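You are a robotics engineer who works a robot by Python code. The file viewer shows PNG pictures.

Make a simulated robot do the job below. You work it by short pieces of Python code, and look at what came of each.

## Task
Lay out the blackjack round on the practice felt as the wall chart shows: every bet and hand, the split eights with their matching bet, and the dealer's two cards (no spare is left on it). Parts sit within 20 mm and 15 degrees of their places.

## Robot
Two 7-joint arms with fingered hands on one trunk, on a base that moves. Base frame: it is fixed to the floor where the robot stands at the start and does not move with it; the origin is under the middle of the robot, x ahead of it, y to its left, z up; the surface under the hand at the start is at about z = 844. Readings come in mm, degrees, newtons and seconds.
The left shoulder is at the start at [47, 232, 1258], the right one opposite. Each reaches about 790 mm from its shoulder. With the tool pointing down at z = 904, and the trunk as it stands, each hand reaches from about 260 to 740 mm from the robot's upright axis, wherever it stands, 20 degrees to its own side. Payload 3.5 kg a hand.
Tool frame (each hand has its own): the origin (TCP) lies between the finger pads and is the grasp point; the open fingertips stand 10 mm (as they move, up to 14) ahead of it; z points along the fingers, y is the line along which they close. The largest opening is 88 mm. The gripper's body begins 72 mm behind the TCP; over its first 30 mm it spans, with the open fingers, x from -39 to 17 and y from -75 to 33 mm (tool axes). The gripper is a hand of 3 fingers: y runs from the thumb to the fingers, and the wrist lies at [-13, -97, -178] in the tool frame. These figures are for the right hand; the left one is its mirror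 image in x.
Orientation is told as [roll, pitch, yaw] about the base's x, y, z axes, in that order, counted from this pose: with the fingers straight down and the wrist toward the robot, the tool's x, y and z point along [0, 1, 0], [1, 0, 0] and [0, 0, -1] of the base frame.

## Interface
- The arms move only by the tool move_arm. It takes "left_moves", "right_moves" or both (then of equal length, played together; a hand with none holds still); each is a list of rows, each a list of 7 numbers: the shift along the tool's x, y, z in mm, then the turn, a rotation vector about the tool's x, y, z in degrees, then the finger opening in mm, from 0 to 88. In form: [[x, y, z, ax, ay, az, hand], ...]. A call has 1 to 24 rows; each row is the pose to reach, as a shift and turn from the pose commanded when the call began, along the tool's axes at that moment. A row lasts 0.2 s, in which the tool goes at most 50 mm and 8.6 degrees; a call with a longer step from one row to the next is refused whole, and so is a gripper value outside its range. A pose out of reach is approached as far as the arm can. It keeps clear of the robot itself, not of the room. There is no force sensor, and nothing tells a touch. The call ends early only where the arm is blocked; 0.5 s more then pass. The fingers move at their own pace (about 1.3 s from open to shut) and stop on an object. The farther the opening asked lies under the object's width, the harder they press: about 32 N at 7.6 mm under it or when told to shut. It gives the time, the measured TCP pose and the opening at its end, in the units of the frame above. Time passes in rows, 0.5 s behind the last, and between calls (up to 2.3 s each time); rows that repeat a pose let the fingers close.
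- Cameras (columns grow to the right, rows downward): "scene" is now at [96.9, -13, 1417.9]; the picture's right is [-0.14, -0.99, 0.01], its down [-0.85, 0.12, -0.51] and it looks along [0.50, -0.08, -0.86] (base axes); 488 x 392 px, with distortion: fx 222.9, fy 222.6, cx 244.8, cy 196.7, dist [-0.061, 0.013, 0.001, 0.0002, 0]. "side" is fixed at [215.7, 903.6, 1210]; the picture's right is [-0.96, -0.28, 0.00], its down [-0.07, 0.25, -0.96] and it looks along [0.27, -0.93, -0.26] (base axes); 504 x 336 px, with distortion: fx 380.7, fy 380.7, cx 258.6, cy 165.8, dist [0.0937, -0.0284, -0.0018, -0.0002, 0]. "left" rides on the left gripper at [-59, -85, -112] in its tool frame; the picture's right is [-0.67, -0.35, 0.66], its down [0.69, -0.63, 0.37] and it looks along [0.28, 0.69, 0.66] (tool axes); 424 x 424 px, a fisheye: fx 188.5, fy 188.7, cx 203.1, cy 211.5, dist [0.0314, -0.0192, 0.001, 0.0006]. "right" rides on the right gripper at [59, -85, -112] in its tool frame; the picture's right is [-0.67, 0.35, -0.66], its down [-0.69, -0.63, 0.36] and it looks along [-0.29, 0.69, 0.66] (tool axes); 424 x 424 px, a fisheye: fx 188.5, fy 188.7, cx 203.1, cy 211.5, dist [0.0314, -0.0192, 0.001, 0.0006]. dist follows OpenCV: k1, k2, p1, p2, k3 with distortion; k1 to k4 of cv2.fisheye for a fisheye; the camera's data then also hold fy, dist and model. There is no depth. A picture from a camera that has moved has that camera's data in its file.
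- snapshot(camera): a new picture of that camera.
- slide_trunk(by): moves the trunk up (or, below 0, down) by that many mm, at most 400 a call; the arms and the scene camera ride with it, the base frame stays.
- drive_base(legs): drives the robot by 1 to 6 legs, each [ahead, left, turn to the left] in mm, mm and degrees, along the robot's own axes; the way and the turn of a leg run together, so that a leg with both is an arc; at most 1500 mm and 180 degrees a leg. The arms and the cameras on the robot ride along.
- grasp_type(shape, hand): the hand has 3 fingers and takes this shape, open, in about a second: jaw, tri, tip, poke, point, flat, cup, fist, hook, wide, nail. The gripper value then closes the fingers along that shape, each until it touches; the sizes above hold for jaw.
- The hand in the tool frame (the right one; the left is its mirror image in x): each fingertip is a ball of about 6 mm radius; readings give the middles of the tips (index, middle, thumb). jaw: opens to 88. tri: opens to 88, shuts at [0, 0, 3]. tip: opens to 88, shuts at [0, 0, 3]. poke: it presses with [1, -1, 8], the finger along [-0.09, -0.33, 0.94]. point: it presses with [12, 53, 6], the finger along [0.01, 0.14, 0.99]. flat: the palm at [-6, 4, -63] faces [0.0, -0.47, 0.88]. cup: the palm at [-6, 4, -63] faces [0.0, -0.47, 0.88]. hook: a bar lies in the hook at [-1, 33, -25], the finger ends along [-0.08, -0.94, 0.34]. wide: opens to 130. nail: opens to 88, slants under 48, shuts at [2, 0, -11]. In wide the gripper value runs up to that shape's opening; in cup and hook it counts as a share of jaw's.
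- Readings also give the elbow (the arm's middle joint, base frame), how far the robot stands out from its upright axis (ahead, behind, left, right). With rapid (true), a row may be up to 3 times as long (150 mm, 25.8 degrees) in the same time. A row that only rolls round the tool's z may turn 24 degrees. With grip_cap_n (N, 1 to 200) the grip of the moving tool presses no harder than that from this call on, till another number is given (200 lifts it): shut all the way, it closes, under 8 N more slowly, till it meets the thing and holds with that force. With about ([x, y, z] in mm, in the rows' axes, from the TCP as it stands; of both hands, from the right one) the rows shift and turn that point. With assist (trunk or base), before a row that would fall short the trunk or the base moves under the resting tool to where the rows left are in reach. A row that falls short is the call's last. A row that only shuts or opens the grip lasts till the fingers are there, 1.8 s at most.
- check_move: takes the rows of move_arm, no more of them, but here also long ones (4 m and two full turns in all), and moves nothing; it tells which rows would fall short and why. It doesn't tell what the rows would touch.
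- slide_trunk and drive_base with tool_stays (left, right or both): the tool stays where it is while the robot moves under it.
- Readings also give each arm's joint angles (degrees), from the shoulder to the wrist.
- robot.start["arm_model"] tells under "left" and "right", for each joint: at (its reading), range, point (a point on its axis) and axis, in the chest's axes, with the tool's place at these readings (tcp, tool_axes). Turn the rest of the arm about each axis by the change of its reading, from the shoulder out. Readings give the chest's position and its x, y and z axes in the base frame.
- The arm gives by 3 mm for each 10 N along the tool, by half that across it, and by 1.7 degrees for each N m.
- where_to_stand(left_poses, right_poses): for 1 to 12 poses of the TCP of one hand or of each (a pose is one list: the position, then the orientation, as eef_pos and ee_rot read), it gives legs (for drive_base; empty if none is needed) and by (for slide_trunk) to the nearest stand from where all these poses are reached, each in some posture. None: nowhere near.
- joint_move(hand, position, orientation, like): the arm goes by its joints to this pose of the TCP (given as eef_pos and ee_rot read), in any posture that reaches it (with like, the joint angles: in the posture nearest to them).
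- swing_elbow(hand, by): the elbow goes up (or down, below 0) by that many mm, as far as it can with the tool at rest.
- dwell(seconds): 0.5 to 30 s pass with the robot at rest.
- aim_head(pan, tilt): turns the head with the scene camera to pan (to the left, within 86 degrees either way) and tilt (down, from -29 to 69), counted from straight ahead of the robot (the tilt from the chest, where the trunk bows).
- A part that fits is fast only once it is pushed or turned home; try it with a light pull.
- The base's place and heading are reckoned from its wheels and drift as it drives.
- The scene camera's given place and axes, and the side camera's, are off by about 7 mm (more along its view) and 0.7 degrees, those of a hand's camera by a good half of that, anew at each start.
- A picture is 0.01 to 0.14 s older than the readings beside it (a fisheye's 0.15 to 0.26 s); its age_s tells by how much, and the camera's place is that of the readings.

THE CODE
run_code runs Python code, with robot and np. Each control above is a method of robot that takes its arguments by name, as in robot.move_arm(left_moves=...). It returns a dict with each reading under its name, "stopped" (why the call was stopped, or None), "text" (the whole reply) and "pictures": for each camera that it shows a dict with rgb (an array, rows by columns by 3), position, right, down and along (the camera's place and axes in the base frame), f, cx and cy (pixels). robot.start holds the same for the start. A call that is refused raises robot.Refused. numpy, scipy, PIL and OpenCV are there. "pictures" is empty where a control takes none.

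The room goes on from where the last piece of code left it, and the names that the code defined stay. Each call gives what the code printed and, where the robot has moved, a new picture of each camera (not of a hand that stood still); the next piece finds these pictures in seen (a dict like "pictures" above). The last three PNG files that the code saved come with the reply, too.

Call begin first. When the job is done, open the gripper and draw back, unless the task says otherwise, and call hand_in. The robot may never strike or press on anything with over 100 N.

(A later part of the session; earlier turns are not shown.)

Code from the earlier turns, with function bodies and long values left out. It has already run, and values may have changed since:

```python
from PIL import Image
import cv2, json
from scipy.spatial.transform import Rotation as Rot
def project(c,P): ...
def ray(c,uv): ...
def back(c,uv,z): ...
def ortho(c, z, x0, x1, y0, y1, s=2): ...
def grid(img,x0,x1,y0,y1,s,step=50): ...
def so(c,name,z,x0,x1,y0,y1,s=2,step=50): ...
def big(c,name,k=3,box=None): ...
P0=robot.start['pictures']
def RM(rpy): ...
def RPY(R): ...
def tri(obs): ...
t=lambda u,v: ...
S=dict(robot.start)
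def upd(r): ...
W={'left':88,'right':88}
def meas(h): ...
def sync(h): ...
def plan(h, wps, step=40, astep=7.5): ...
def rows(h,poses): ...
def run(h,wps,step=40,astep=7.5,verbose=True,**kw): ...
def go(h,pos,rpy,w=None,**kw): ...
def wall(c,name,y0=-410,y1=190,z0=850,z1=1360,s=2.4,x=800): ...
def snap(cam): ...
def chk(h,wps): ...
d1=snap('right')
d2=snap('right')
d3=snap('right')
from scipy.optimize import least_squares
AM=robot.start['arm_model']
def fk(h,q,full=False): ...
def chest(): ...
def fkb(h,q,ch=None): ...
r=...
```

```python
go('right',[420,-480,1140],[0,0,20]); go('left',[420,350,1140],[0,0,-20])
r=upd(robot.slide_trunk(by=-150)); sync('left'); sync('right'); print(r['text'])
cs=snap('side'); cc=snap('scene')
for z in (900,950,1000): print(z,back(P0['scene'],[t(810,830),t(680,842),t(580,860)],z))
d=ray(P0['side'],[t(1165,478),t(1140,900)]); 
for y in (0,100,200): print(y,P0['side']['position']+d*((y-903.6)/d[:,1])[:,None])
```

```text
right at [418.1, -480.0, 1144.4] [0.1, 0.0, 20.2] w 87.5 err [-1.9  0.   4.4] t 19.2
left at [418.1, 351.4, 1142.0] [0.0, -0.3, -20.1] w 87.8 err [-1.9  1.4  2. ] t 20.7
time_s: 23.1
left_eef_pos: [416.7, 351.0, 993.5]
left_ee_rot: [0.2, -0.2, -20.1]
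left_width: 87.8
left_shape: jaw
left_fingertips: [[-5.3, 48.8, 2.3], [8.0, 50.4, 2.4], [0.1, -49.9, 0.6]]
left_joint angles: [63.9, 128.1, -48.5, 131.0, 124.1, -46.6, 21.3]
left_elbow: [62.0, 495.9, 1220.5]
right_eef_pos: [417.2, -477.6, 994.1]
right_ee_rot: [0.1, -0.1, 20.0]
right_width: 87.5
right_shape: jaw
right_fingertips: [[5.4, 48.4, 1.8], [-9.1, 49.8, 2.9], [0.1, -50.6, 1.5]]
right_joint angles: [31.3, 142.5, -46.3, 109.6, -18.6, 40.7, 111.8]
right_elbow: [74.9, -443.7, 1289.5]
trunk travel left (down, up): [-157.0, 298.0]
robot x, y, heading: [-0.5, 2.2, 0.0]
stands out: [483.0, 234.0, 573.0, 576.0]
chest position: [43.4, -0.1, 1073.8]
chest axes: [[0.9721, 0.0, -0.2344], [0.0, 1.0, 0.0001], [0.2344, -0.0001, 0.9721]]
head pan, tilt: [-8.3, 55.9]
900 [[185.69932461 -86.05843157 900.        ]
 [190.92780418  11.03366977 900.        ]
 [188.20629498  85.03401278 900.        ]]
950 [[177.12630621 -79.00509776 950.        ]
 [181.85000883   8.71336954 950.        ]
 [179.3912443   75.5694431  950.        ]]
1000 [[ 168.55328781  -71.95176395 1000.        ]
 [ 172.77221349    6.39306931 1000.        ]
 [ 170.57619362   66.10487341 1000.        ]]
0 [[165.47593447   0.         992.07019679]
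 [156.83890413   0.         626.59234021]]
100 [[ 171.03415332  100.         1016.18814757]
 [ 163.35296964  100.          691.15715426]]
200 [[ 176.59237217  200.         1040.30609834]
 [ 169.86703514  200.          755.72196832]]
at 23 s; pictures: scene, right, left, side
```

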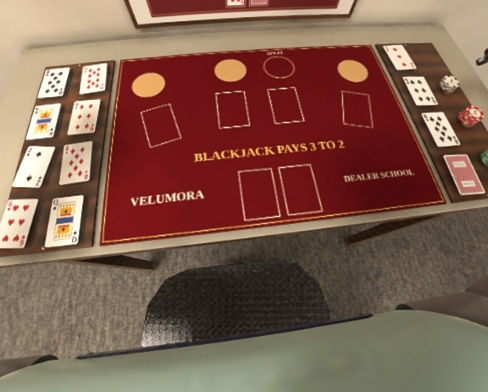

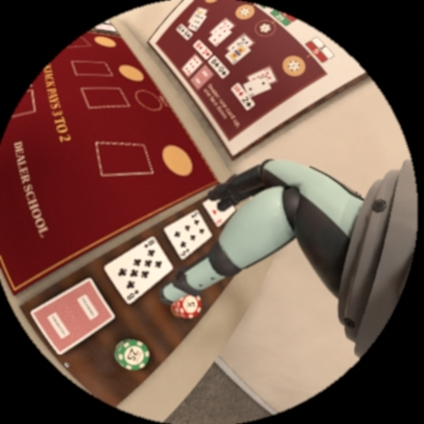

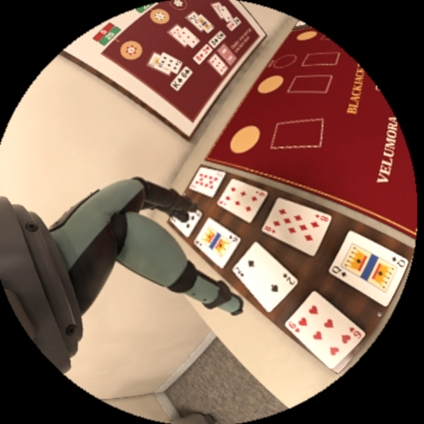

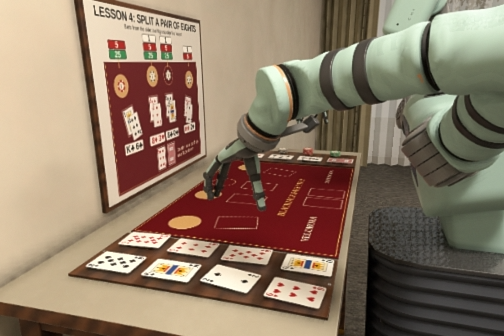

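```python
def rodr(a,th):
    K=np.array([[0,-a[2],a[1]],[a[2],0,-a[0]],[-a[1],a[0],0]]); return np.eye(3)+np.sin(th)*K+(1-np.cos(th))*K@K
AX={h:[np.array(a)/np.linalg.norm(a) for a in AM[h]['axis']] for h in AM}
PT={h:[np.array(a,float) for a in AM[h]['point']] for h in AM}
def fkj(h,q):
    m=AM[h]; R=np.eye(3); tt=np.zeros(3); pts=[]; axs=[]
    for i in range(7):
        a=AX[h][i]; p=PT[h][i]; pts.append(R@p+tt); axs.append(R@a)
        Ri=rodr(a,np.radians(q[i]-m['at'][i])); tt=R@(p-Ri@p)+tt; R=R@Ri
    pos=R@np.array(m['tcp'])+tt; Q=R@np.array(m['tool_axes']).T
    J=np.array([np.r_[np.cross(a,pos-p),a*200] for a,p in zip(axs,pts)]).T*np.pi/180
    return pos,Q,J,pts
def ik(h,pos,R,q0,ch=None,marg=4,it=60):
    cp,cR=ch or chest(); pt=cR.T@(np.array(pos,float)-cp); Rt=cR.T@R
    lo,hi=np.array(AM[h]['range']).T; lo=lo+marg; hi=hi-marg; lo[3]=15
    q=np.clip(np.array(q0,float),lo,hi)
    for k in range(it):
        p,Q,J,pts=fkj(h,q); e=np.r_[pt-p,200*cv2.Rodrigues(Rt@Q.T)[0].ravel()]
        if np.linalg.norm(e)<0.5: break
        for _ in range(2):
            dq=J.T@np.linalg.solve(J@J.T+0.05*np.eye(6),e)
            bad=((q<=lo)&(dq<0))|((q>=hi)&(dq>0))
            if not bad.any(): break
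            J=J.copy(); J[:,bad]=0
        dq*=min(1,20/np.abs(dq).max()); q=np.clip(q+dq,lo,hi)
    return q,np.linalg.norm(e),cp+cR@pts[3]
rng=np.random.default_rng(0)
def best(h,pos,rpy,ch=None,n=8):
    lo,hi=np.array(AM[h]['range']).T; out=[]
    for k in range(n):
        q,e,el=ik(h,pos,RM(rpy),S[h+'_joint angles'] if k==0 else rng.uniform(lo,hi),ch)
        out.append((e,q,el))
        if e<1 and el[2]>960: return out[-1]
    return min(out,key=lambda o:o[0])
cp,cR=chest()
LT={'K':([537,360,862],-90),'8d':([428,275,862],-90),'10':([655,268,862],-88),'2':([428,358,862],-98),'Q':([308,280,862],-90),'6h':([315,368,862],-95),
'b1':([505,115,855],-76),'b2':([530,-40,855],-90),'b4':([505,-320,855],-104),'b4b':([473,-333,855],-104),'b3b':([502,-180,855],-90),'dl':([322,-65,855],-90)}
RT={'3':([660,-490,862],90),'6c':([545,-495,862],90),'8c':([430,-495,862],90),'bk':([315,-495,862],90),'b2b':([502,-60,855],90),'b1b':([483,90,855],104),'b3':([530,-160,855],90),'dr':([322,-145,855],90),
'w':([565,-580,870],0),'r':([455,-580,870],0),'g':([340,-580,870],0),'c1':([625,145,855],45),'c2':([650,-45,855],20),'c3':([650,-165,855],0),'c4':([625,-350,855],0)}
import time; t0=time.time()
for dx,dy in((0,0),(25,0),(25,-100),(25,100),(25,-250)):
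    ch=(cp+[dx,dy,0],cR); print(dx,dy)
    for h,T in(('left',LT),('right',RT)):
        print('  ',h,{k:int(best(h,p,[0,0,y],ch,n=4)[0]) for k,(p,y) in T.items()})
print(time.time()-t0)
```

```text
0 0
   left {'K': 0, '8d': 0, '10': 0, '2': 0, 'Q': 0, '6h': 0, 'b1': 0, 'b2': 0, 'b4': 35, 'b4b': 27, 'b3b': 0, 'dl': 0}
   right {'3': 57, '6c': 0, '8c': 0, 'bk': 0, 'b2b': 86, 'b1b': 0, 'b3': 0, 'dr': 0, 'w': 0, 'r': 0, 'g': 0, 'c1': 0, 'c2': 0, 'c3': 63, 'c4': 0}
25 0
code12:26: RuntimeWarning: divide by zero encountered in scalar divide
  dq*=min(1,20/np.abs(dq).max()); q=np.clip(q+dq,lo,hi)
   left {'K': 0, '8d': 0, '10': 0, '2': 0, 'Q': 0, '6h': 0, 'b1': 0, 'b2': 0, 'b4': 23, 'b4b': 17, 'b3b': 0, 'dl': 0}
   right {'3': 42, '6c': 0, '8c': 0, 'bk': 0, 'b2b': 0, 'b1b': 0, 'b3': 11, 'dr': 4, 'w': 0, 'r': 0, 'g': 0, 'c1': 0, 'c2': 0, 'c3': 0, 'c4': 0}
25 -100
   left {'K': 0, '8d': 0, '10': 0, '2': 0, 'Q': 0, '6h': 0, 'b1': 0, 'b2': 0, 'b4': 0, 'b4b': 0, 'b3b': 0, 'dl': 6}
   right {'3': 8, '6c': 0, '8c': 0, 'bk': 0, 'b2b': 0, 'b1b': 0, 'b3': 0, 'dr': 10, 'w': 0, 'r': 0, 'g': 0, 'c1': 5, 'c2': 0, 'c3': 0, 'c4': 0}
25 100
   left {'K': 0, '8d': 0, '10': 0, '2': 0, 'Q': 30, '6h': 0, 'b1': 0, 'b2': 0, 'b4': 87, 'b4b': 85, 'b3b': 0, 'dl': 0}
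   right {'3': 84, '6c': 28, '8c': 0, 'bk': 0, 'b2b': 0, 'b1b': 9, 'b3': 0, 'dr': 0, 'w': 0, 'r': 0, 'g': 0, 'c1': 0, 'c2': 0, 'c3': 0, 'c4': 0}
25 -250
   left {'K': 30, '8d': 0, '10': 47, '2': 0, 'Q': 0, '6h': 0, 'b1': 0, 'b2': 0, 'b4': 0, 'b4b': 0, 'b3b': 0, 'dl': 19}
   right {'3': 0, '6c': 0, '8c': 0, 'bk': 4, 'b2b': 0, 'b1b': 89, 'b3': 0, 'dr': 160, 'w': 0, 'r': 0, 'g': 48, 'c1': 93, 'c2': 0, 'c3': 0, 'c4': 0}
12.813194751739502
at 23 s; pictures: none, as the robot has not moved
```

```python
big(cc,'a.png'); big(cs,'b.png')
for z in (820,840,860): print(z,back(cc,[(228,262),(265,261),(190,267)],z), back(cc,[(228,240),(400,222)],z))
d=ray(cs,[(369,222),(365,290)]); 
for y in (0,100): print(y,cs['position']+d*((y-903.6)/d[:,1])[:,None])
```

```text
820 [[212.20863561   0.96409186 820.        ]
 [204.71074636 -66.02177469 820.        ]
 [212.54522434  69.60257822 820.        ]] [[ 251.90289639   -3.6495058   820.        ]
 [ 239.4802485  -352.03281915  820.        ]]
840 [[ 2.10642217e+02  3.92877161e-01  8.40000000e+02]
 [ 2.03502308e+02 -6.33948100e+01  8.40000000e+02]
 [ 2.10962736e+02  6.57542813e+01  8.40000000e+02]] [[ 248.44131146   -4.00044847  840.        ]
 [ 236.61177161 -335.75051697  840.        ]]
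860 [[ 2.09075799e+02 -1.78337537e-01  8.60000000e+02]
 [ 2.02293869e+02 -6.07678454e+01  8.60000000e+02]
 [ 2.09380247e+02  6.19059845e+01  8.60000000e+02]] [[ 244.97972653   -4.35139114  860.        ]
 [ 233.74329472 -319.46821479  860.        ]]
0 [[ 1.95448057e+02  0.00000000e+00  8.32208251e+02]
 [ 1.93220560e+02 -1.13686838e-13  6.46767088e+02]]
100 [[197.68930825 100.         874.01787324]
 [195.70832418 100.         709.09919454]]
at 23 s; pictures: a.png, b.png
```

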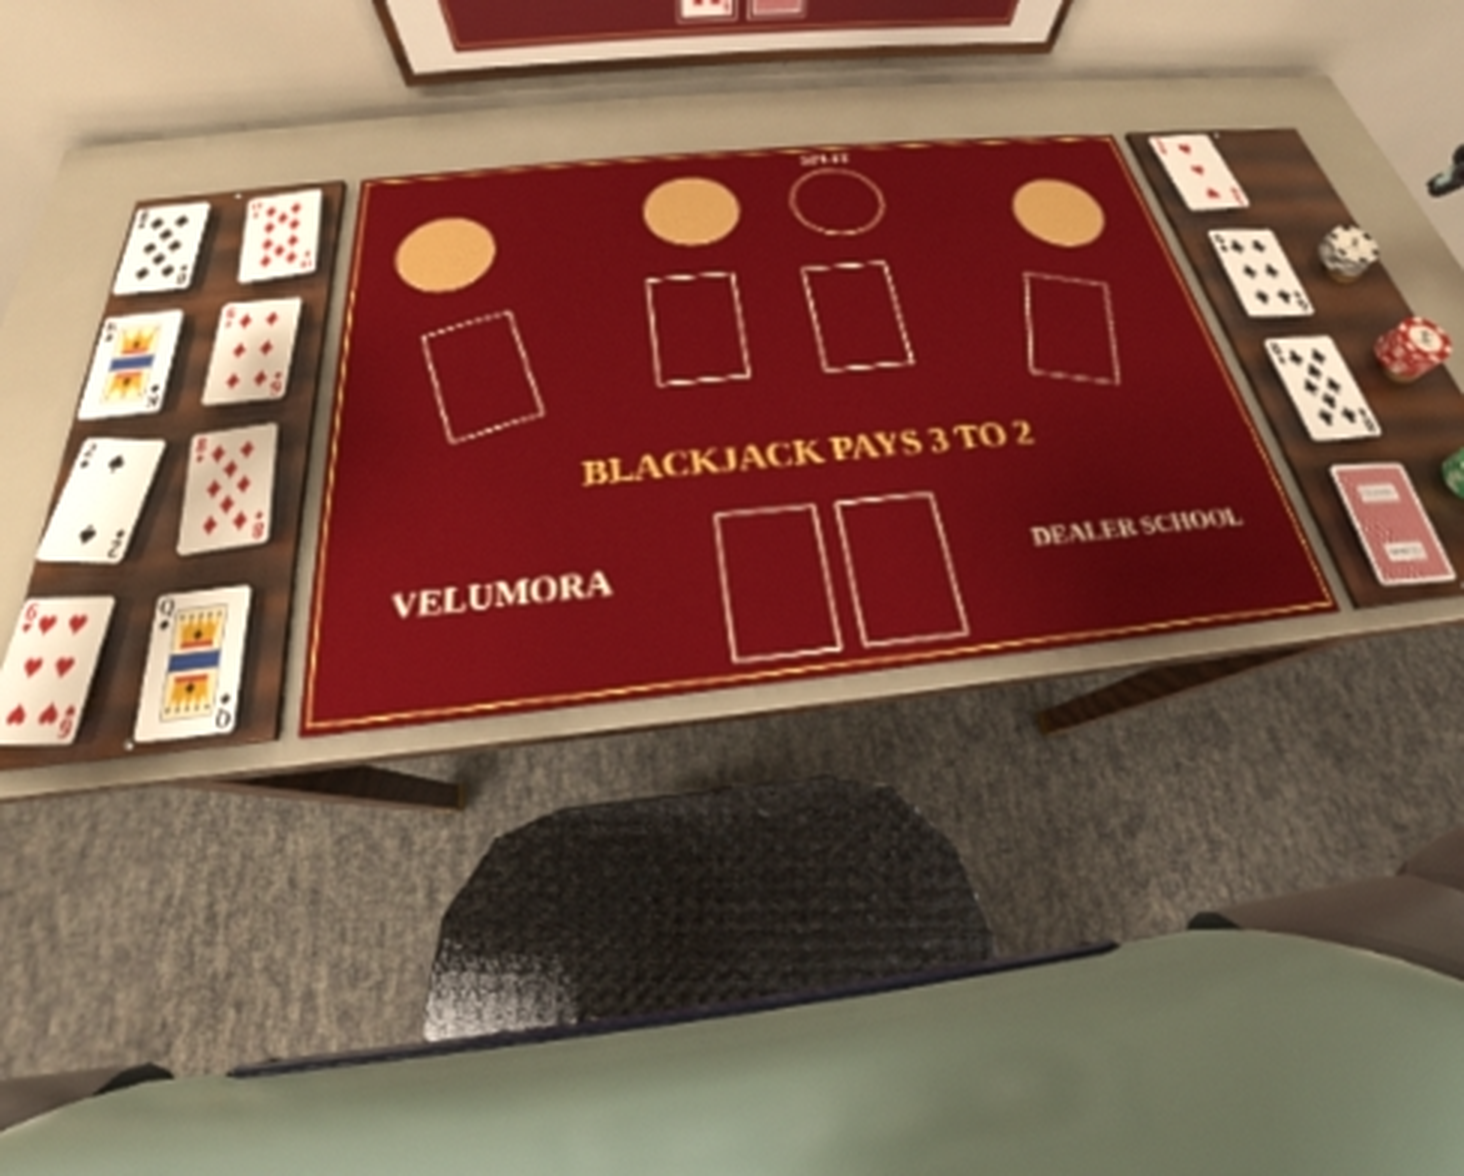

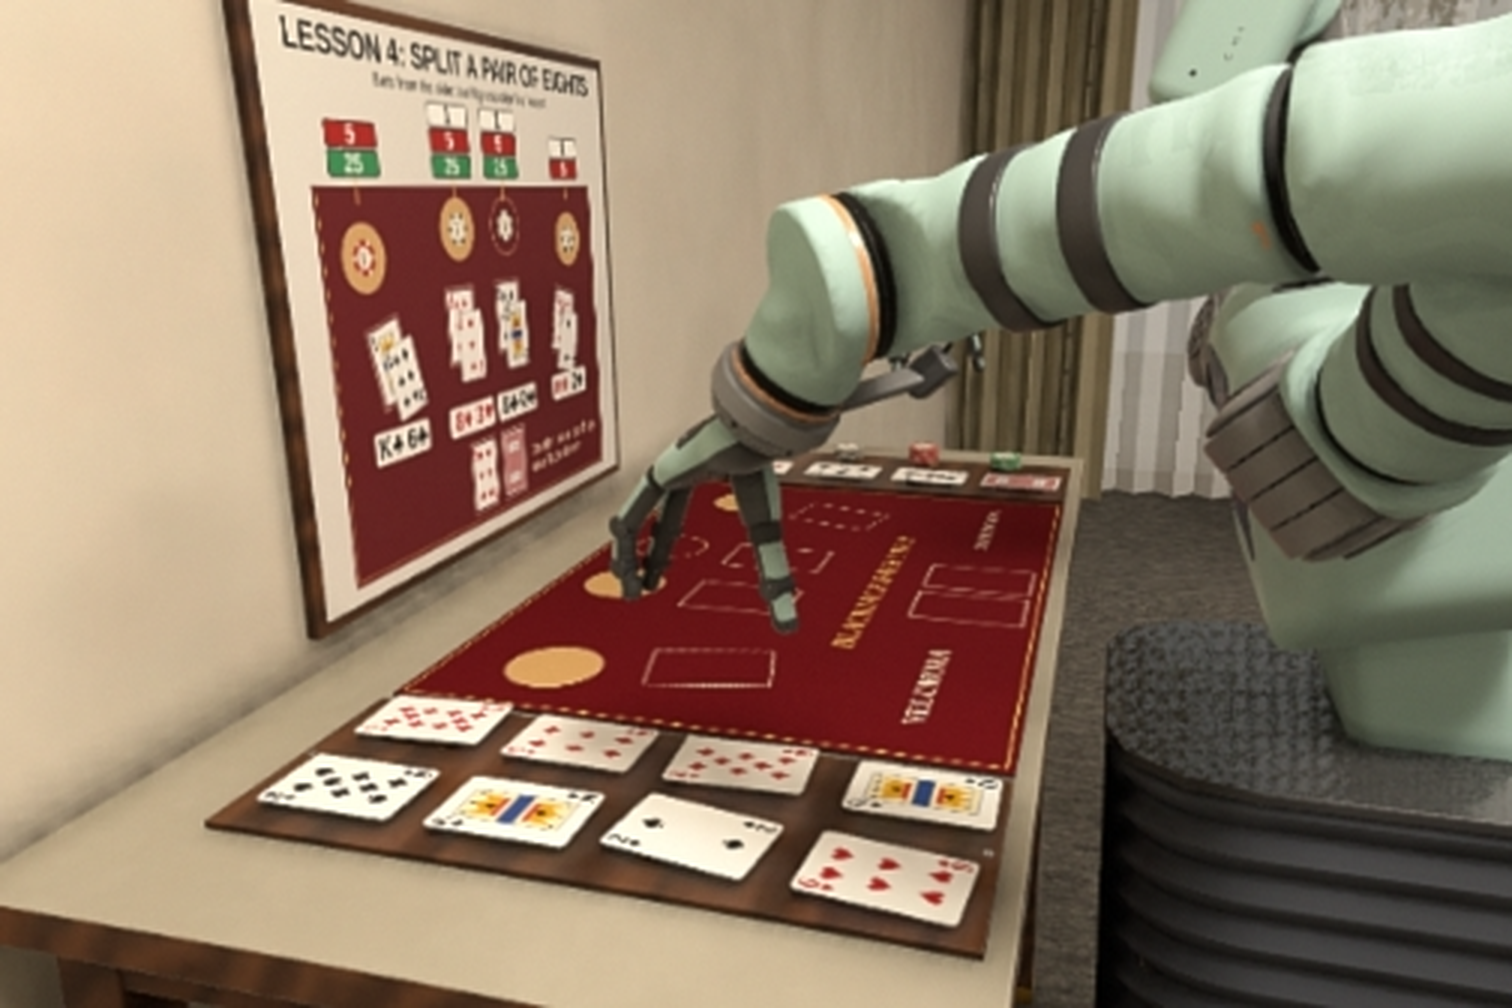

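```python
r=upd(robot.drive_base(legs=[[8,-100,0]])); sync('left'); sync('right'); print(r['text'])
cp,cR=chest()
for h,T in(('left',LT),('right',RT)):
    print('  ',h,{k:int(best(h,p,[0,0,y],n=8)[0]) for k,(p,y) in T.items()})
```

```text
time_s: 24.7
left_eef_pos: [426.1, 250.1, 992.3]
left_ee_rot: [0.2, -0.1, -20.1]
left_width: 87.8
left_shape: jaw
left_fingertips: [[-5.3, 48.8, 2.3], [8.0, 50.4, 2.4], [0.1, -49.9, 0.6]]
left_joint angles: [63.9, 127.9, -48.5, 131.0, 124.0, -46.7, 21.4]
left_elbow: [73.7, 396.9, 1219.1]
right_eef_pos: [426.7, -579.3, 991.6]
right_ee_rot: [0.2, 0.0, 19.9]
right_width: 87.5
right_shape: jaw
right_fingertips: [[5.4, 48.4, 1.8], [-9.1, 49.8, 2.9], [0.1, -50.6, 1.5]]
right_joint angles: [31.1, 142.3, -46.2, 109.5, -18.7, 40.7, 111.9]
right_elbow: [87.0, -544.1, 1290.1]
trunk travel left (down, up): [-156.0, 299.0]
robot x, y, heading: [9.0, -101.5, -0.0]
stands out: [484.0, 233.0, 571.0, 578.0]
chest position: [50.1, -100.9, 1074.5]
chest axes: [[0.9719, 0.0009, -0.2353], [-0.0003, 1.0, 0.0024], [0.2353, -0.0023, 0.9719]]
head pan, tilt: [-8.3, 55.9]
   left {'K': 0, '8d': 0, '10': 8, '2': 0, 'Q': 0, '6h': 0, 'b1': 0, 'b2': 0, 'b4': 0, 'b4b': 0, 'b3b': 0, 'dl': 0}
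   right {'3': 19, '6c': 0, '8c': 0, 'bk': 0, 'b2b': 0, 'b1b': 0, 'b3': 0, 'dr': 3, 'w': 0, 'r': 0, 'g': 0, 'c1': 13, 'c2': 0, 'c3': 0, 'c4': 0}
at 25 s; pictures: scene, right, left, side
```

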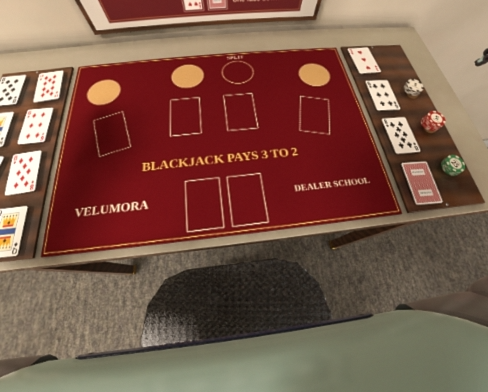

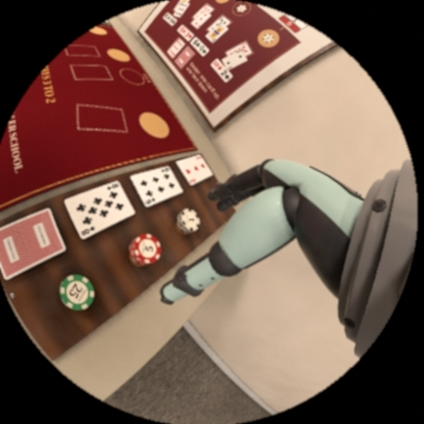

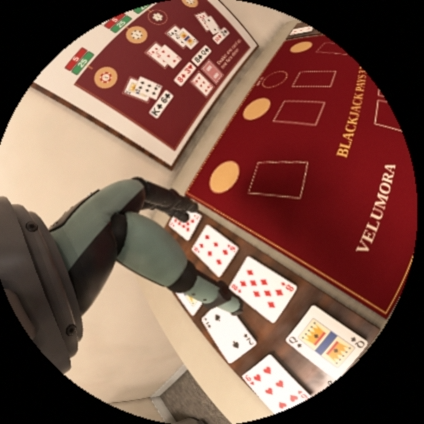

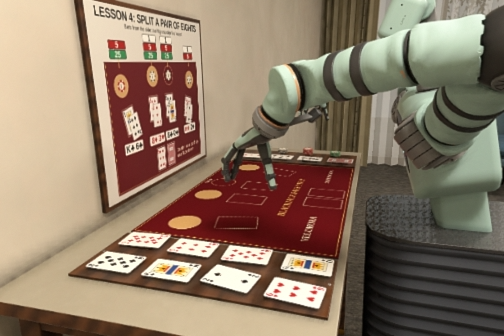

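```python
def can(h,wps,quiet=False):
    poses=[(np.array(q,float),Q,W[h]) for q,Q in wps]
    r=robot.check_move(**{h+'_moves':rows(h,poses)}); ok='every row is in reach' in r['text']
    if not ok and not quiet: print(r['text'].split('\n')[0])
    return ok
def sgo(h,pos,rpy,w=None,**kw):
    if not can(h,[(pos,RM(rpy))]): return None
    r=go(h,pos,rpy,w,**kw); print('   q',S[h+'_joint angles'],'elbow',S[h+'_elbow']); return r
VL=[snap('left')]
for pos,rpy in [([470,330,940],[0,0,-10]),([500,330,940],[0,0,-50]),([540,300,930],[0,0,-90]),([440,260,930],[0,0,-90]),([520,180,920],[0,0,-110]),([520,60,930],[0,0,-90]),([500,-80,930],[0,0,-90])]:
    if sgo('left',pos,rpy): VL.append(snap('left'))
def mont(cs,name,k=1.5,ncol=3):
    ims=[cv2.resize(c['rgb'] if isinstance(c,dict) else c,None,fx=k,fy=k,interpolation=cv2.INTER_CUBIC) for c in cs]
    while len(ims)%ncol: ims.append(np.zeros_like(ims[0]))
    Image.fromarray(np.vstack([np.hstack(ims[i:i+ncol]) for i in range(0,len(ims),ncol)])).save(name)
mont(VL,'a.png',1.2)
```

```text
left at [469.1, 331.3, 937.9] [-0.4, -0.2, -10.0] w 87.8 err [-0.9  1.3 -2.1] t 25.8
   q [57.0, 121.1, -55.1, 118.1, 114.6, -39.4, 20.4] elbow [101.2, 415.8, 1201.3]
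left at [498.8, 333.3, 940.1] [-0.3, -0.4, -50.2] w 87.8 err [-1.2  3.3  0.1] t 27.5
   q [64.1, 106.5, -57.1, 94.8, 153.7, -66.0, -36.1] elbow [159.1, 423.5, 1152.4]
left at [540.2, 301.9, 928.8] [0.1, -0.3, -89.7] w 87.8 err [ 0.2  1.9 -1.2] t 29.2
   q [74.2, 83.0, -54.8, 70.0, 164.6, -107.7, -49.9] elbow [261.0, 398.6, 1093.6]
left at [442.0, 261.9, 927.7] [0.2, 0.1, -89.8] w 87.8 err [ 2.   1.9 -2.3] t 30.3
   q [60.5, 102.4, -50.0, 103.1, 163.3, -85.7, -53.8] elbow [174.1, 424.6, 1141.5]
left at [522.1, 182.2, 919.8] [-0.1, 0.0, -110.1] w 87.8 err [ 2.1  2.2 -0.2] t 31.4
   q [76.1, 74.1, -53.1, 84.5, 160.6, -108.3, -46.6] elbow [295.0, 373.1, 1078.8]
left at [520.6, 64.1, 930.9] [0.0, -0.3, -89.9] w 87.8 err [0.6 4.1 0.9] t 33.3
   q [79.8, 68.8, -53.6, 99.8, 138.9, -82.1, -21.1] elbow [322.2, 355.4, 1072.9]
left at [501.9, -78.5, 931.2] [0.1, -0.3, -89.8] w 87.8 err [1.9 1.5 1.2] t 34.7
   q [89.7, 51.3, -61.0, 101.5, 124.1, -73.9, -3.0] elbow [378.9, 273.4, 1072.4]
at 35 s; pictures: scene, left, side, a.png
```

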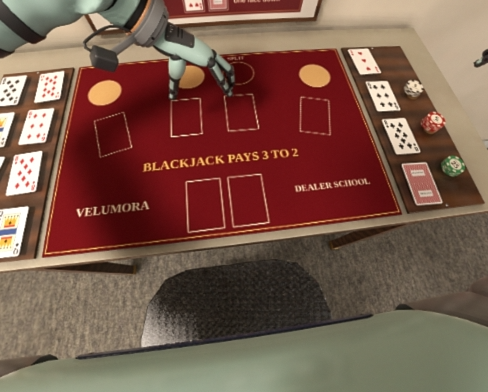

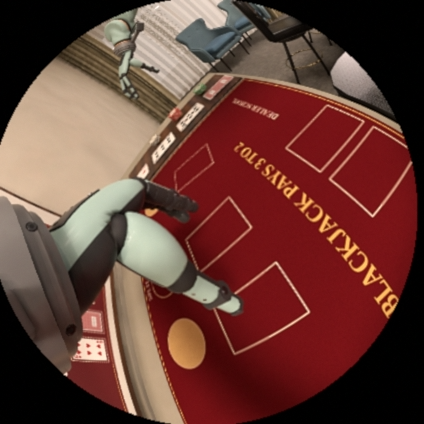

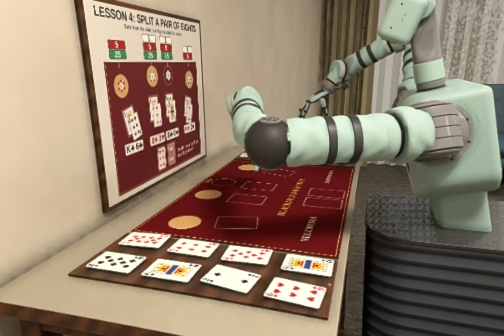

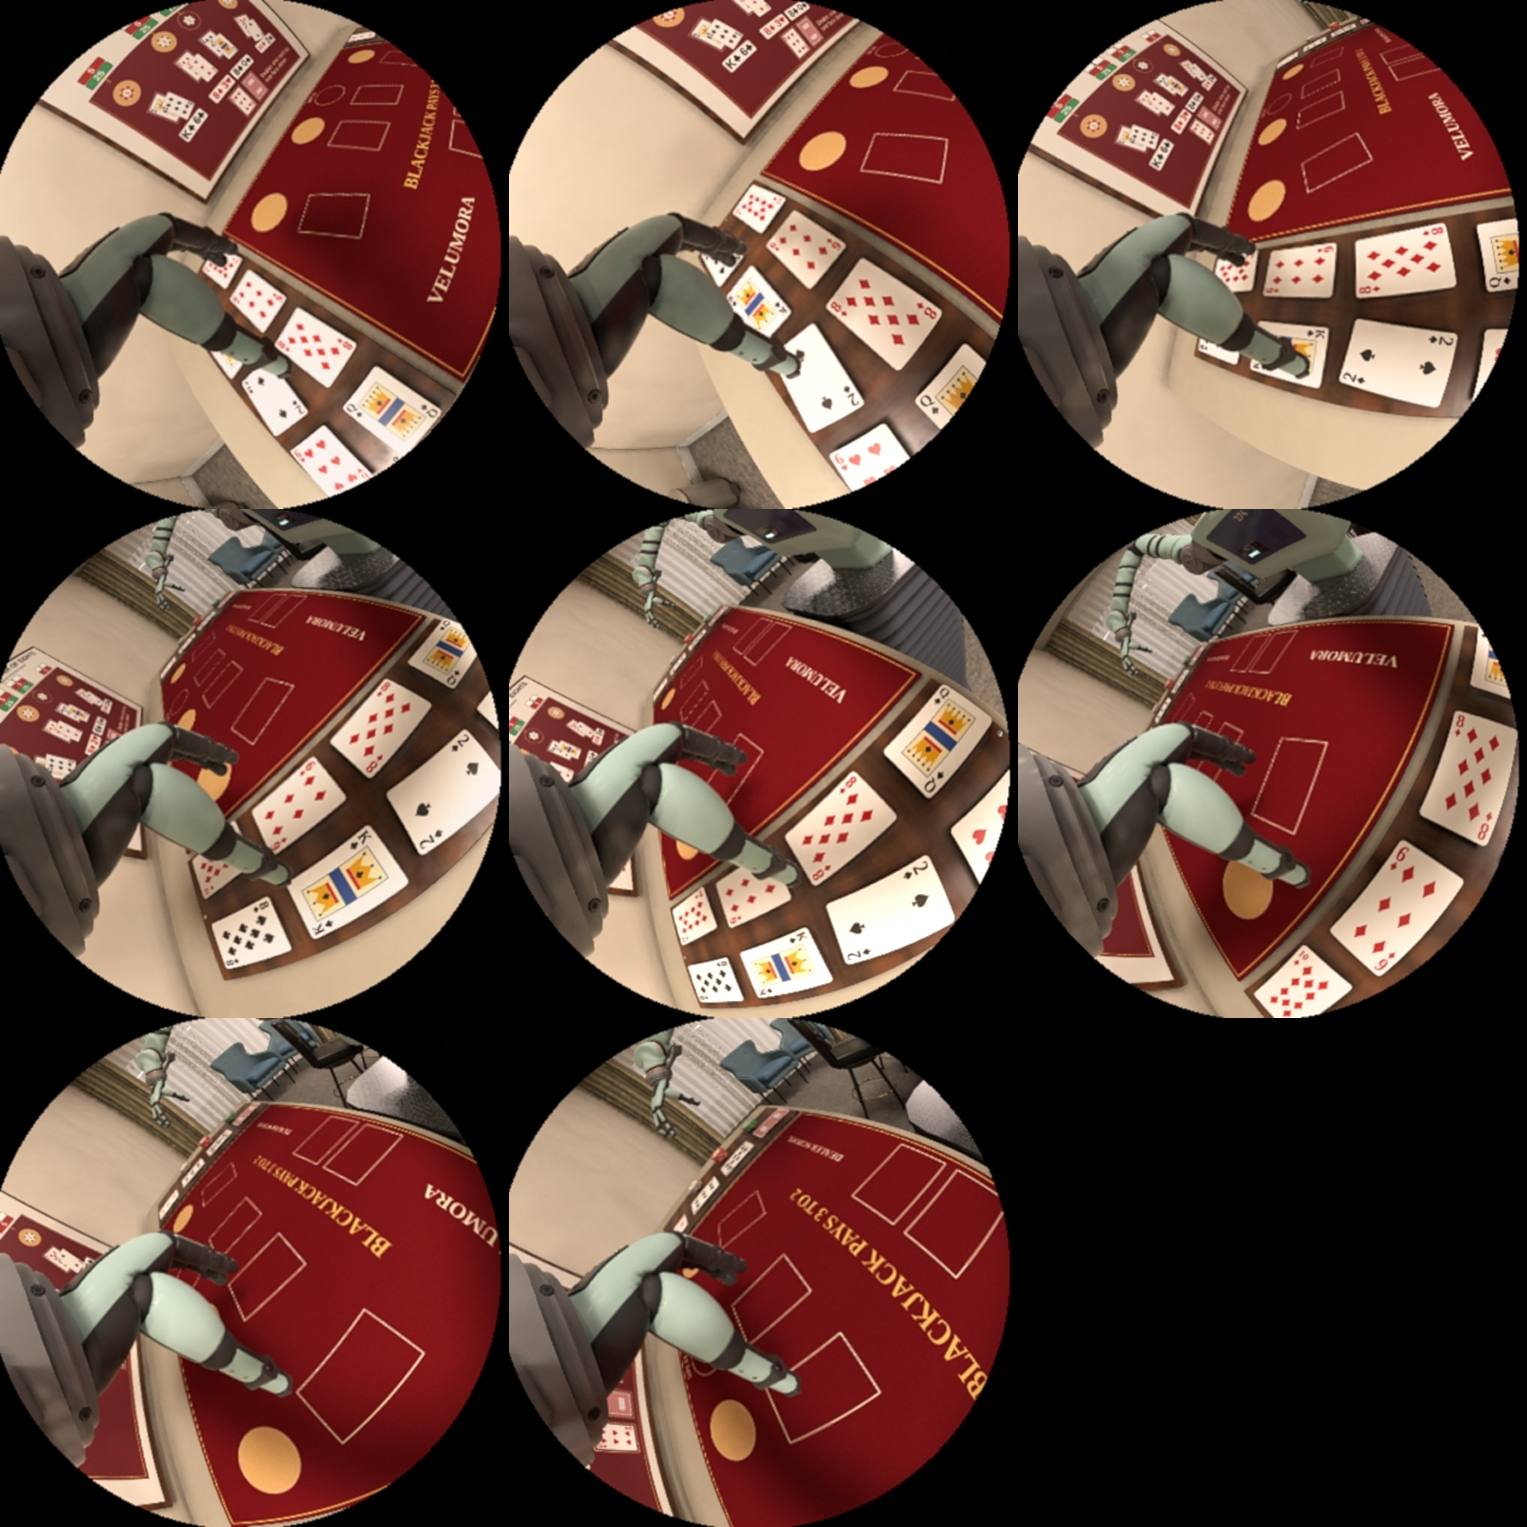

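```python
ims=[np.array(grid(ortho(c,858,250,730,200,430,1.6),250,730,200,430,1.6)) for c in VL[:5]]
Image.fromarray(np.hstack(ims)).save('a.png')
ims=[np.array(grid(ortho(c,844,250,730,-420,220,1.2),250,730,-420,220,1.2)) for c in [VL[0],VL[5],VL[6],VL[7]]]
mont(ims,'b.png',1,2)
for c in VL:
    p=np.array(c['S']['left_eef_pos']);R=RM(c['S']['left_ee_rot'])
    print(np.round(R.T@(c['position']-p),1),np.round(R.T@c['along'],4),np.round(R.T@c['right'],4))
```

```text
[ -57.8  -84.4 -112.7] [0.2871 0.6938 0.6605] [-0.6708 -0.3466  0.6557]
[ -58.1  -85.3 -112.3] [0.284  0.6956 0.6599] [-0.6681 -0.35    0.6566]
[ -57.9  -84.1 -110.6] [0.2835 0.6955 0.6603] [-0.6706 -0.3484  0.6549]
[ -59.3  -88.  -113.2] [0.2837 0.6955 0.6601] [-0.6693 -0.3494  0.6557]
[ -58.5  -85.1 -113.2] [0.2855 0.6947 0.6602] [-0.6704 -0.3476  0.6556]
[ -58.8  -84.7 -111.7] [0.2862 0.6927 0.662 ] [-0.6708 -0.3485  0.6546]
[ -59.7  -85.6 -111.4] [0.2874 0.6958 0.6582] [-0.6685 -0.3464  0.6581]
[ -59.9  -85.9 -112.6] [0.2836 0.694  0.6616] [-0.6699 -0.3503  0.6545]
at 35 s; pictures: a.png, b.png
```

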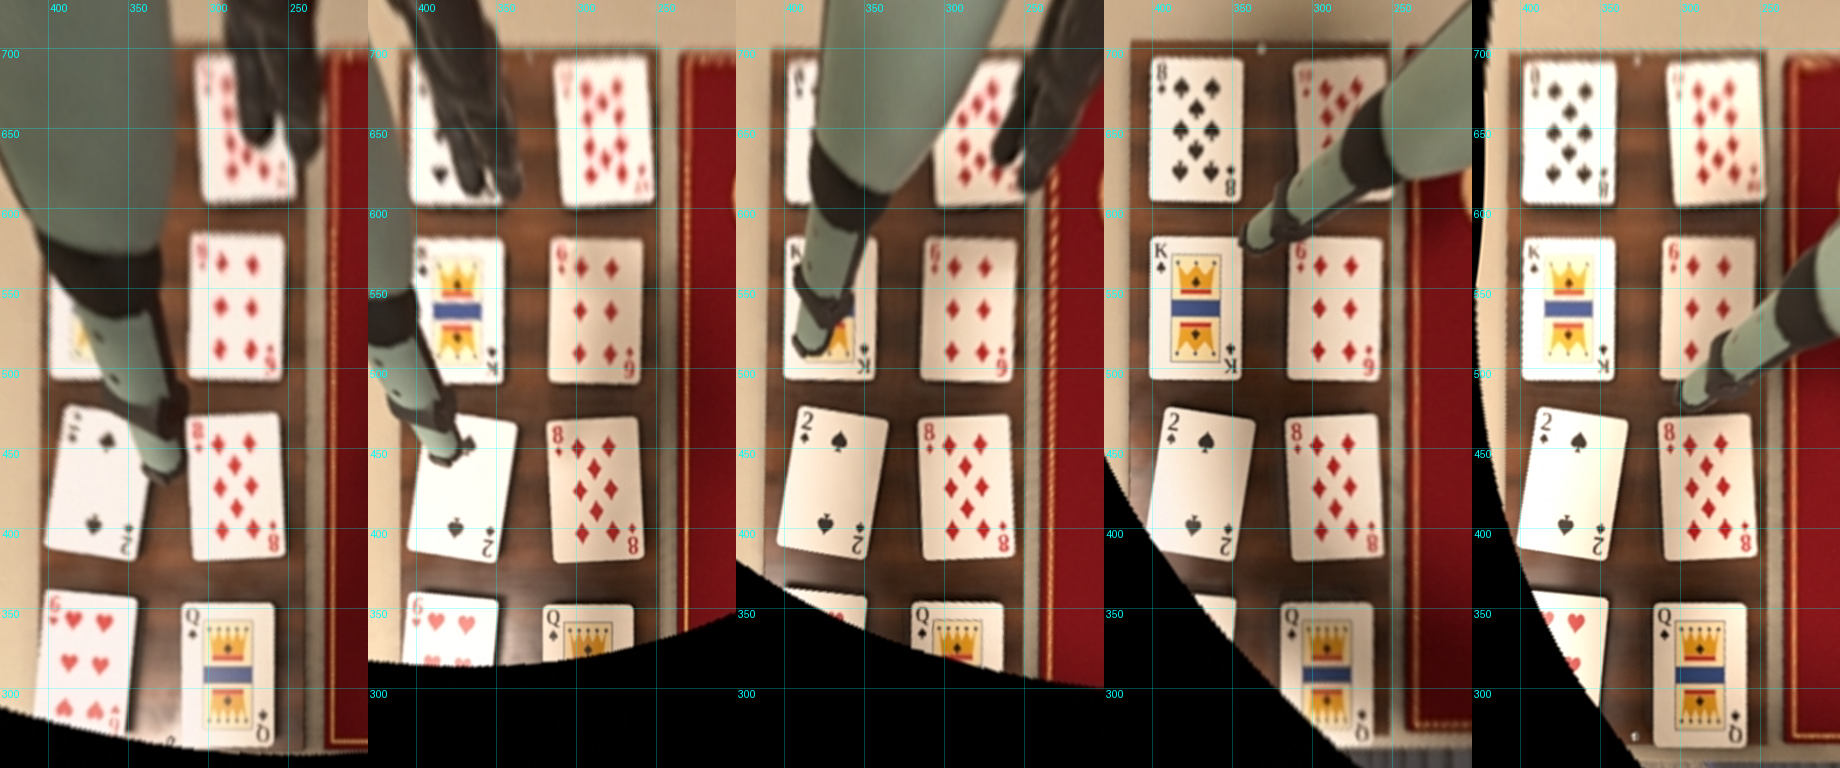

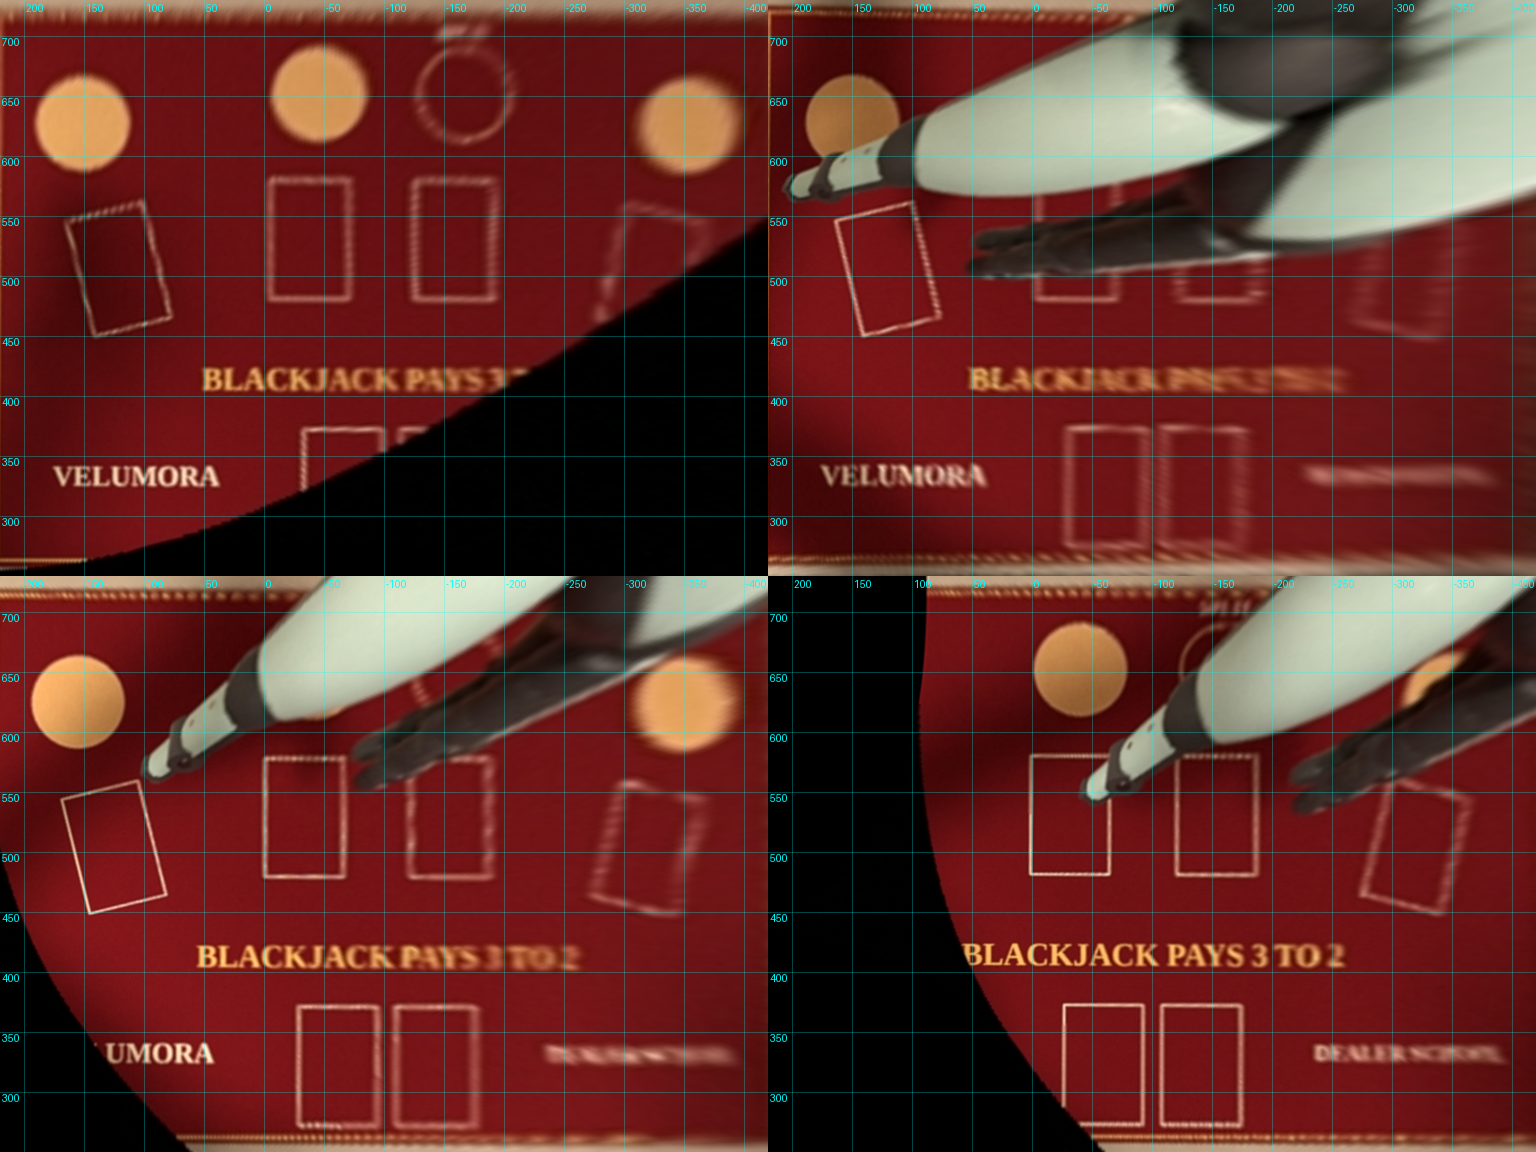

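```python
from scipy.ndimage import map_coordinates, gaussian_filter1d
def camR(c): 
    M=np.array([c['right'],c['down'],c['along']]).T; U,_,V=np.linalg.svd(M); return U@V
def withpose(c,p,R):
    d=dict(c); d['position']=p; d['right'],d['down'],d['along']=R.T; return d
def corr(c,e):  # e: shift and rotvec(deg) in camera axes
    R=camR(c); return withpose(c,c['position']+R@e[:3],R@cv2.Rodrigues(np.radians(np.array(e[3:6],float)))[0])
def camrays(c,uv): return ray(withpose(c,np.zeros(3),np.eye(3)),uv)
MASK={}
m=np.zeros((424,424),np.uint8); cv2.circle(m,(208,212),204,1,-1)
cv2.fillPoly(m,[np.array([(0,185),(45,215),(100,180),(140,170),(203,198),(203,215),(188,229),(160,222),(200,262),(235,282),(250,305),(240,322),(200,315),(160,295),(120,270),(90,315),(88,350),(70,385),(0,424)])],0); MASK['left']=m
m=np.zeros((424,424),np.uint8); cv2.circle(m,(208,212),204,1,-1)
cv2.fillPoly(m,[np.array([(424,150),(360,190),(310,160),(268,153),(202,188),(204,204),(222,217),(212,242),(170,264),(155,292),(165,310),(205,300),(245,274),(293,246),(330,300),(335,335),(355,365),(424,424)])],0); MASK['right']=m
def outline(o):
    # returns points (n,2), normals (n,2)
    if o['kind'] in('card','box'):
        l,w=o['l']/2,o['w']/2; P=[];N=[]
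        for s in(1,-1):
            for a in np.linspace(-l+7,l-7,12): P.append((a,s*w));N.append((0,s))
            for a in np.linspace(-w+7,w-7,8): P.append((s*l,a));N.append((s,0))
        a=np.radians(o['yaw']); M=np.array([[np.cos(a),-np.sin(a)],[np.sin(a),np.cos(a)]])
        return np.array(P)@M.T+[o['x'],o['y']],np.array(N,float)@M.T
    a=np.linspace(0,2*np.pi,32,endpoint=False); N=np.c_[np.cos(a),np.sin(a)]
    return N*o['r']+[o['x'],o['y']],N
def measure(c,o,rng_=6,mask=None,minc=25,maxmm=2.6):
    P,N=outline(o); s=np.arange(-rng_-3,rng_+3.01,0.25)
    Q=P[:,None]+N[:,None]*s[None,:,None]; Q=np.concatenate([Q,np.full(Q.shape[:2]+(1,),o['z'])],-1)
    uv=project(c,Q); H,Wd=c['rgb'].shape[:2]
    if 'g' not in c: c['g']=c['rgb'][...,1].astype(np.float32)
    I=map_coordinates(c['g'],[uv[...,1],uv[...,0]],order=1,mode='nearest')
    ok=(uv[...,0]>1)&(uv[...,0]<Wd-2)&(uv[...,1]>1)&(uv[...,1]<H-2)
    if mask is None: mask=MASK.get(c.get('name'))
    if mask is not None: ok&=map_coordinates(mask,[uv[...,1],uv[...,0]],order=0,mode='constant')>0
    T=np.c_[-N[:,1],N[:,0]]; z=np.full((len(P),1),o['z'])
    u0=project(c,np.c_[P,z]); ut=project(c,np.c_[P+T,z])-u0; un=project(c,np.c_[P+N,z])-u0
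    ppm=np.abs(ut[:,0]*un[:,1]-ut[:,1]*un[:,0])/(np.linalg.norm(ut,axis=1)+1e-9)
    out=[]
    for i in range(len(P)):
        if not ok[i].all() or ppm[i]<1/maxmm: continue
        sg=max(1,0.7/ppm[i]/0.25)
        if o['kind'] in('box','ring'):
            d=gaussian_filter1d(I[i],sg); d=d-np.percentile(d,20); con=d.max()
        else:
            d=-gaussian_filter1d(I[i],sg,order=1); con=d.max()*4*2.5/ppm[i]
        k=12+np.argmax(d[12:-12])
        if k<=12 or k>=len(s)-13 or con<minc: continue
        a=k;b=k
        while a>0 and d[a-1]>0.5*d[k]: a-=1
        while b<len(s)-1 and d[b+1]>0.5*d[k]: b+=1
        ww=d[a:b+1]-0.5*d[k]
        if ww.sum()<=0: continue
        s0=(s[a:b+1]*ww).sum()/ww.sum()
        out.append((i,*project(c,np.r_[P[i]+N[i]*s0,o['z']]),ppm[i]))
    if len(out)<4: return None
    out=np.array(out); return dict(idx=out[:,0].astype(int),uv=out[:,1:3],ppm=out[:,3],d=camrays(c,out[:,1:3]))
def resid(p,R,o,m):
    D=m['d']@R.T; X=(p+D*((o['z']-p[2])/D[:,2])[:,None])[:,:2]
    if o['kind'] in('card','box'):
        P,N=outline(o); return ((X-P[m['idx']])*N[m['idx']]).sum(1)*m['ppm']
    return (np.hypot(X[:,0]-o['x'],X[:,1]-o['y'])-o['r'])*m['ppm']
G=dict(zc=858.,zf=844.,cl=89.,cw=58.,bl=99.,bw=67.,cr=39.)
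OB={}
def addo(n,kind,x,y,yaw=0): OB[n]=dict(kind=kind,x=float(x),y=float(y),yaw=float(yaw))
for n,x,y,a in[('8s',649,371,0),('10d',649,279,3),('K',538,371,0),('6d',538,284,-1),('2s',429,370,-8),('8d',426,285,2),('6h',314,377,-4),('Q',309,289,0),
  ('3h',655,-478,2),('6c',540,-480,0),('8c',428,-480,0),('bk',315,-480,-1)]: addo(n,'card',x,y,a)
for n,x,y,a in[('b1',505,124,14),('b2',530,-34,0),('b3',530,-154,0),('b4',505,-316,-14),('dl',323,-61,0),('dr',323,-141,0)]: addo(n,'box',x,y,a)
for n,x,y in[('c1',626,153),('c2',652,-42),('c4',626,-347)]: addo(n,'disc',x,y)
addo('c3','ring',652,-162)
def full(o,G):
    o=dict(o)
    if o['kind']=='card': o.update(l=G['cl'],w=G['cw']); o.setdefault('z',G['zc'])
    elif o['kind']=='box': o.update(l=G['bl'],w=G['bw'],z=G['zf'])
    elif o['kind'] in('disc','ring'): o.update(r=G['cr']-(o['kind']=='ring')*G.get('rr',0.),z=G['zf'])
    return o
EXT={'left':np.zeros(6),'right':np.zeros(6),'scene':np.zeros(6),'side':np.zeros(6)}
def cal(c): return corr(corr(c,EXT[c['name']]),c.get('dv',np.zeros(6)))
from scipy.sparse import lil_matrix
def BA(views,names,rng_=6,gk=('zc','zf','cl','cw','bl','bw','cr'),ext=True):
    obs=[]
    for vi,c in enumerate(views):
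        cc_=cal(c)
        for n in names:
            m=measure(cc_,full(OB[n],G),rng_)
            if m is not None: obs.append((vi,n,m))
    names=[n for n in names if any(o[1]==n for o in obs)]; cams=sorted({c['name'] for c in views}) if ext else []
    x0=np.r_[[G[k] for k in gk],np.concatenate([EXT[k] for k in cams]+[[]]),np.concatenate([c.get('dv',np.zeros(6)) for c in views]),np.concatenate([[OB[n]['x'],OB[n]['y'],OB[n]['yaw']] for n in names])]
    a=len(gk);b=a+6*len(cams);d=b+6*len(views); Rs=[camR(c) for c in views]
    def f(x,split=False):
        g=dict(G); g.update(zip(gk,x[:a])); out=[]; ps=[]
        for vi,c in enumerate(views):
            e=x[a+6*cams.index(c['name']):][:6] if ext else EXT[c['name']]; v=x[b+6*vi:][:6]
            R=Rs[vi]; p=c['position']+R@e[:3]; R=R@cv2.Rodrigues(np.radians(e[3:]))[0]; p=p+R@v[:3]; R=R@cv2.Rodrigues(np.radians(v[3:]))[0]; ps.append((p,R))
        for vi,n,m in obs:
            o=dict(OB[n]); o['x'],o['y'],o['yaw']=x[d+3*names.index(n):][:3]
            r_=resid(*ps[vi],full(o,g),m)/0.4; out.append(np.sign(r_)*np.sqrt(np.log1p(r_**2)))
        if split: return out
        pri=np.r_[x[a:b]/np.tile([4,4,4,.4,.4,.4],len(cams)),x[b:d]/np.tile([1,1,1,.12,.12,.12],len(views)),(x[d:]-x0[d:])/20,(x[:a]-x0[:a])/10]
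        return np.r_[np.concatenate(out),pri]
    sol=least_squares(f,x0,max_nfev=12,diff_step=None,x_scale=1.0); x=sol.x
    sd=np.sqrt(np.diag(np.linalg.inv(sol.jac.T@sol.jac)))
    G.update(zip(gk,map(float,x[:a])))
    for i,k in enumerate(cams): EXT[k]=x[a+6*i:][:6].copy(); print(k,np.round(EXT[k],2),'sd',np.round(sd[a+6*i:][:6],2))
    for vi,c in enumerate(views): c['dv']=x[b+6*vi:][:6].copy()
    for i,n in enumerate(names): OB[n]['x'],OB[n]['y'],OB[n]['yaw']=map(float,x[d+3*i:][:3])
    rr=np.concatenate(f(x,True)); print('n',len(rr),'med px',np.median(np.abs(rr))*0.4,{k:round(G[k],2) for k in gk},np.round(sd[:a],2))
LN=['8s','10d','K','6d','2s','8d','6h','Q','b1','b2','b3','b4','dl','dr','c1','c2','c3','c4']
t0=time.time()
BA(VL,LN,7); BA(VL,LN,3)
for c in VL: print(np.round(c['dv'],2))
for n in LN: print(n,{k:round(v,1) for k,v in OB[n].items() if k!='kind'})
print(time.time()-t0)
```

```text
left [ 2.21 -1.08  0.98  0.07 -0.18 -0.14] sd [2.36 1.53 2.4  0.18 0.14 0.15]
n 1658 med px 1.193573530454886 {'zc': 859.03, 'zf': 848.99, 'cl': 75.68, 'cw': 56.39, 'bl': 36.09, 'bw': 51.56, 'cr': 37.6} [3.55 3.56 0.55 0.27 0.77 0.62 0.34]
left [ 1.58 -1.62  0.16 -0.09 -0.13 -0.18] sd [2.36 1.51 2.39 0.16 0.12 0.14]
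n 1173 med px 1.1585158070819686 {'zc': 858.55, 'zf': 848.56, 'cl': 68.53, 'cw': 56.97, 'bl': 36.27, 'bw': 51.32, 'cr': 37.8} [3.54 3.55 7.06 0.29 8.73 8.95 0.34]
[-0.32  2.68  0.96 -0.1  -0.04  0.06]
[ 0.71 -1.74 -0.9   0.1   0.18  0.04]
[ 0.14 -1.09 -0.2  -0.16 -0.11 -0.23]
[-1.25 -1.06  1.08  0.11 -0.08  0.11]
[-0.21  0.64 -0.25 -0.02 -0.01  0.07]
[ 1.52 -0.97  0.28  0.07  0.04 -0.19]
[-0.7   0.64 -0.29  0.03 -0.01  0.08]
[ 0.2   0.83 -0.66 -0.04  0.02  0.03]
8s {'x': 625.0, 'y': 370.1, 'yaw': -0.7}
10d {'x': 659.3, 'y': 277.1, 'yaw': -1.9}
K {'x': 543.8, 'y': 374.5, 'yaw': 7.7}
6d {'x': 515.3, 'y': 283.8, 'yaw': -1.6}
2s {'x': 429.9, 'y': 367.2, 'yaw': -6.7}
8d {'x': 434.8, 'y': 283.9, 'yaw': 2.8}
6h {'x': 316.6, 'y': 379.2, 'yaw': 13.9}
Q {'x': 318.2, 'y': 287.9, 'yaw': 0.4}
b1 {'x': 486.7, 'y': 127.9, 'yaw': 13.4}
b2 {'x': 495.6, 'y': -23.3, 'yaw': 2.7}
b3 {'x': 495.1, 'y': -141.9, 'yaw': 5.1}
b4 {'x': 470.1, 'y': -309.9, 'yaw': -6.3}
dl {'x': 353.2, 'y': -51.5, 'yaw': -0.3}
dr {'x': 356.4, 'y': -133.7, 'yaw': -9.2}
c1 {'x': 619.9, 'y': 154.8, 'yaw': 0.0}
c2 {'x': 644.9, 'y': -37.9, 'yaw': 0.0}
c3 {'x': 652.0, 'y': -162.0, 'yaw': 0.0}
c4 {'x': 626.0, 'y': -347.0, 'yaw': 0.0}
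48.242687702178955
at 35 s; pictures: none, as the robot has not moved
```

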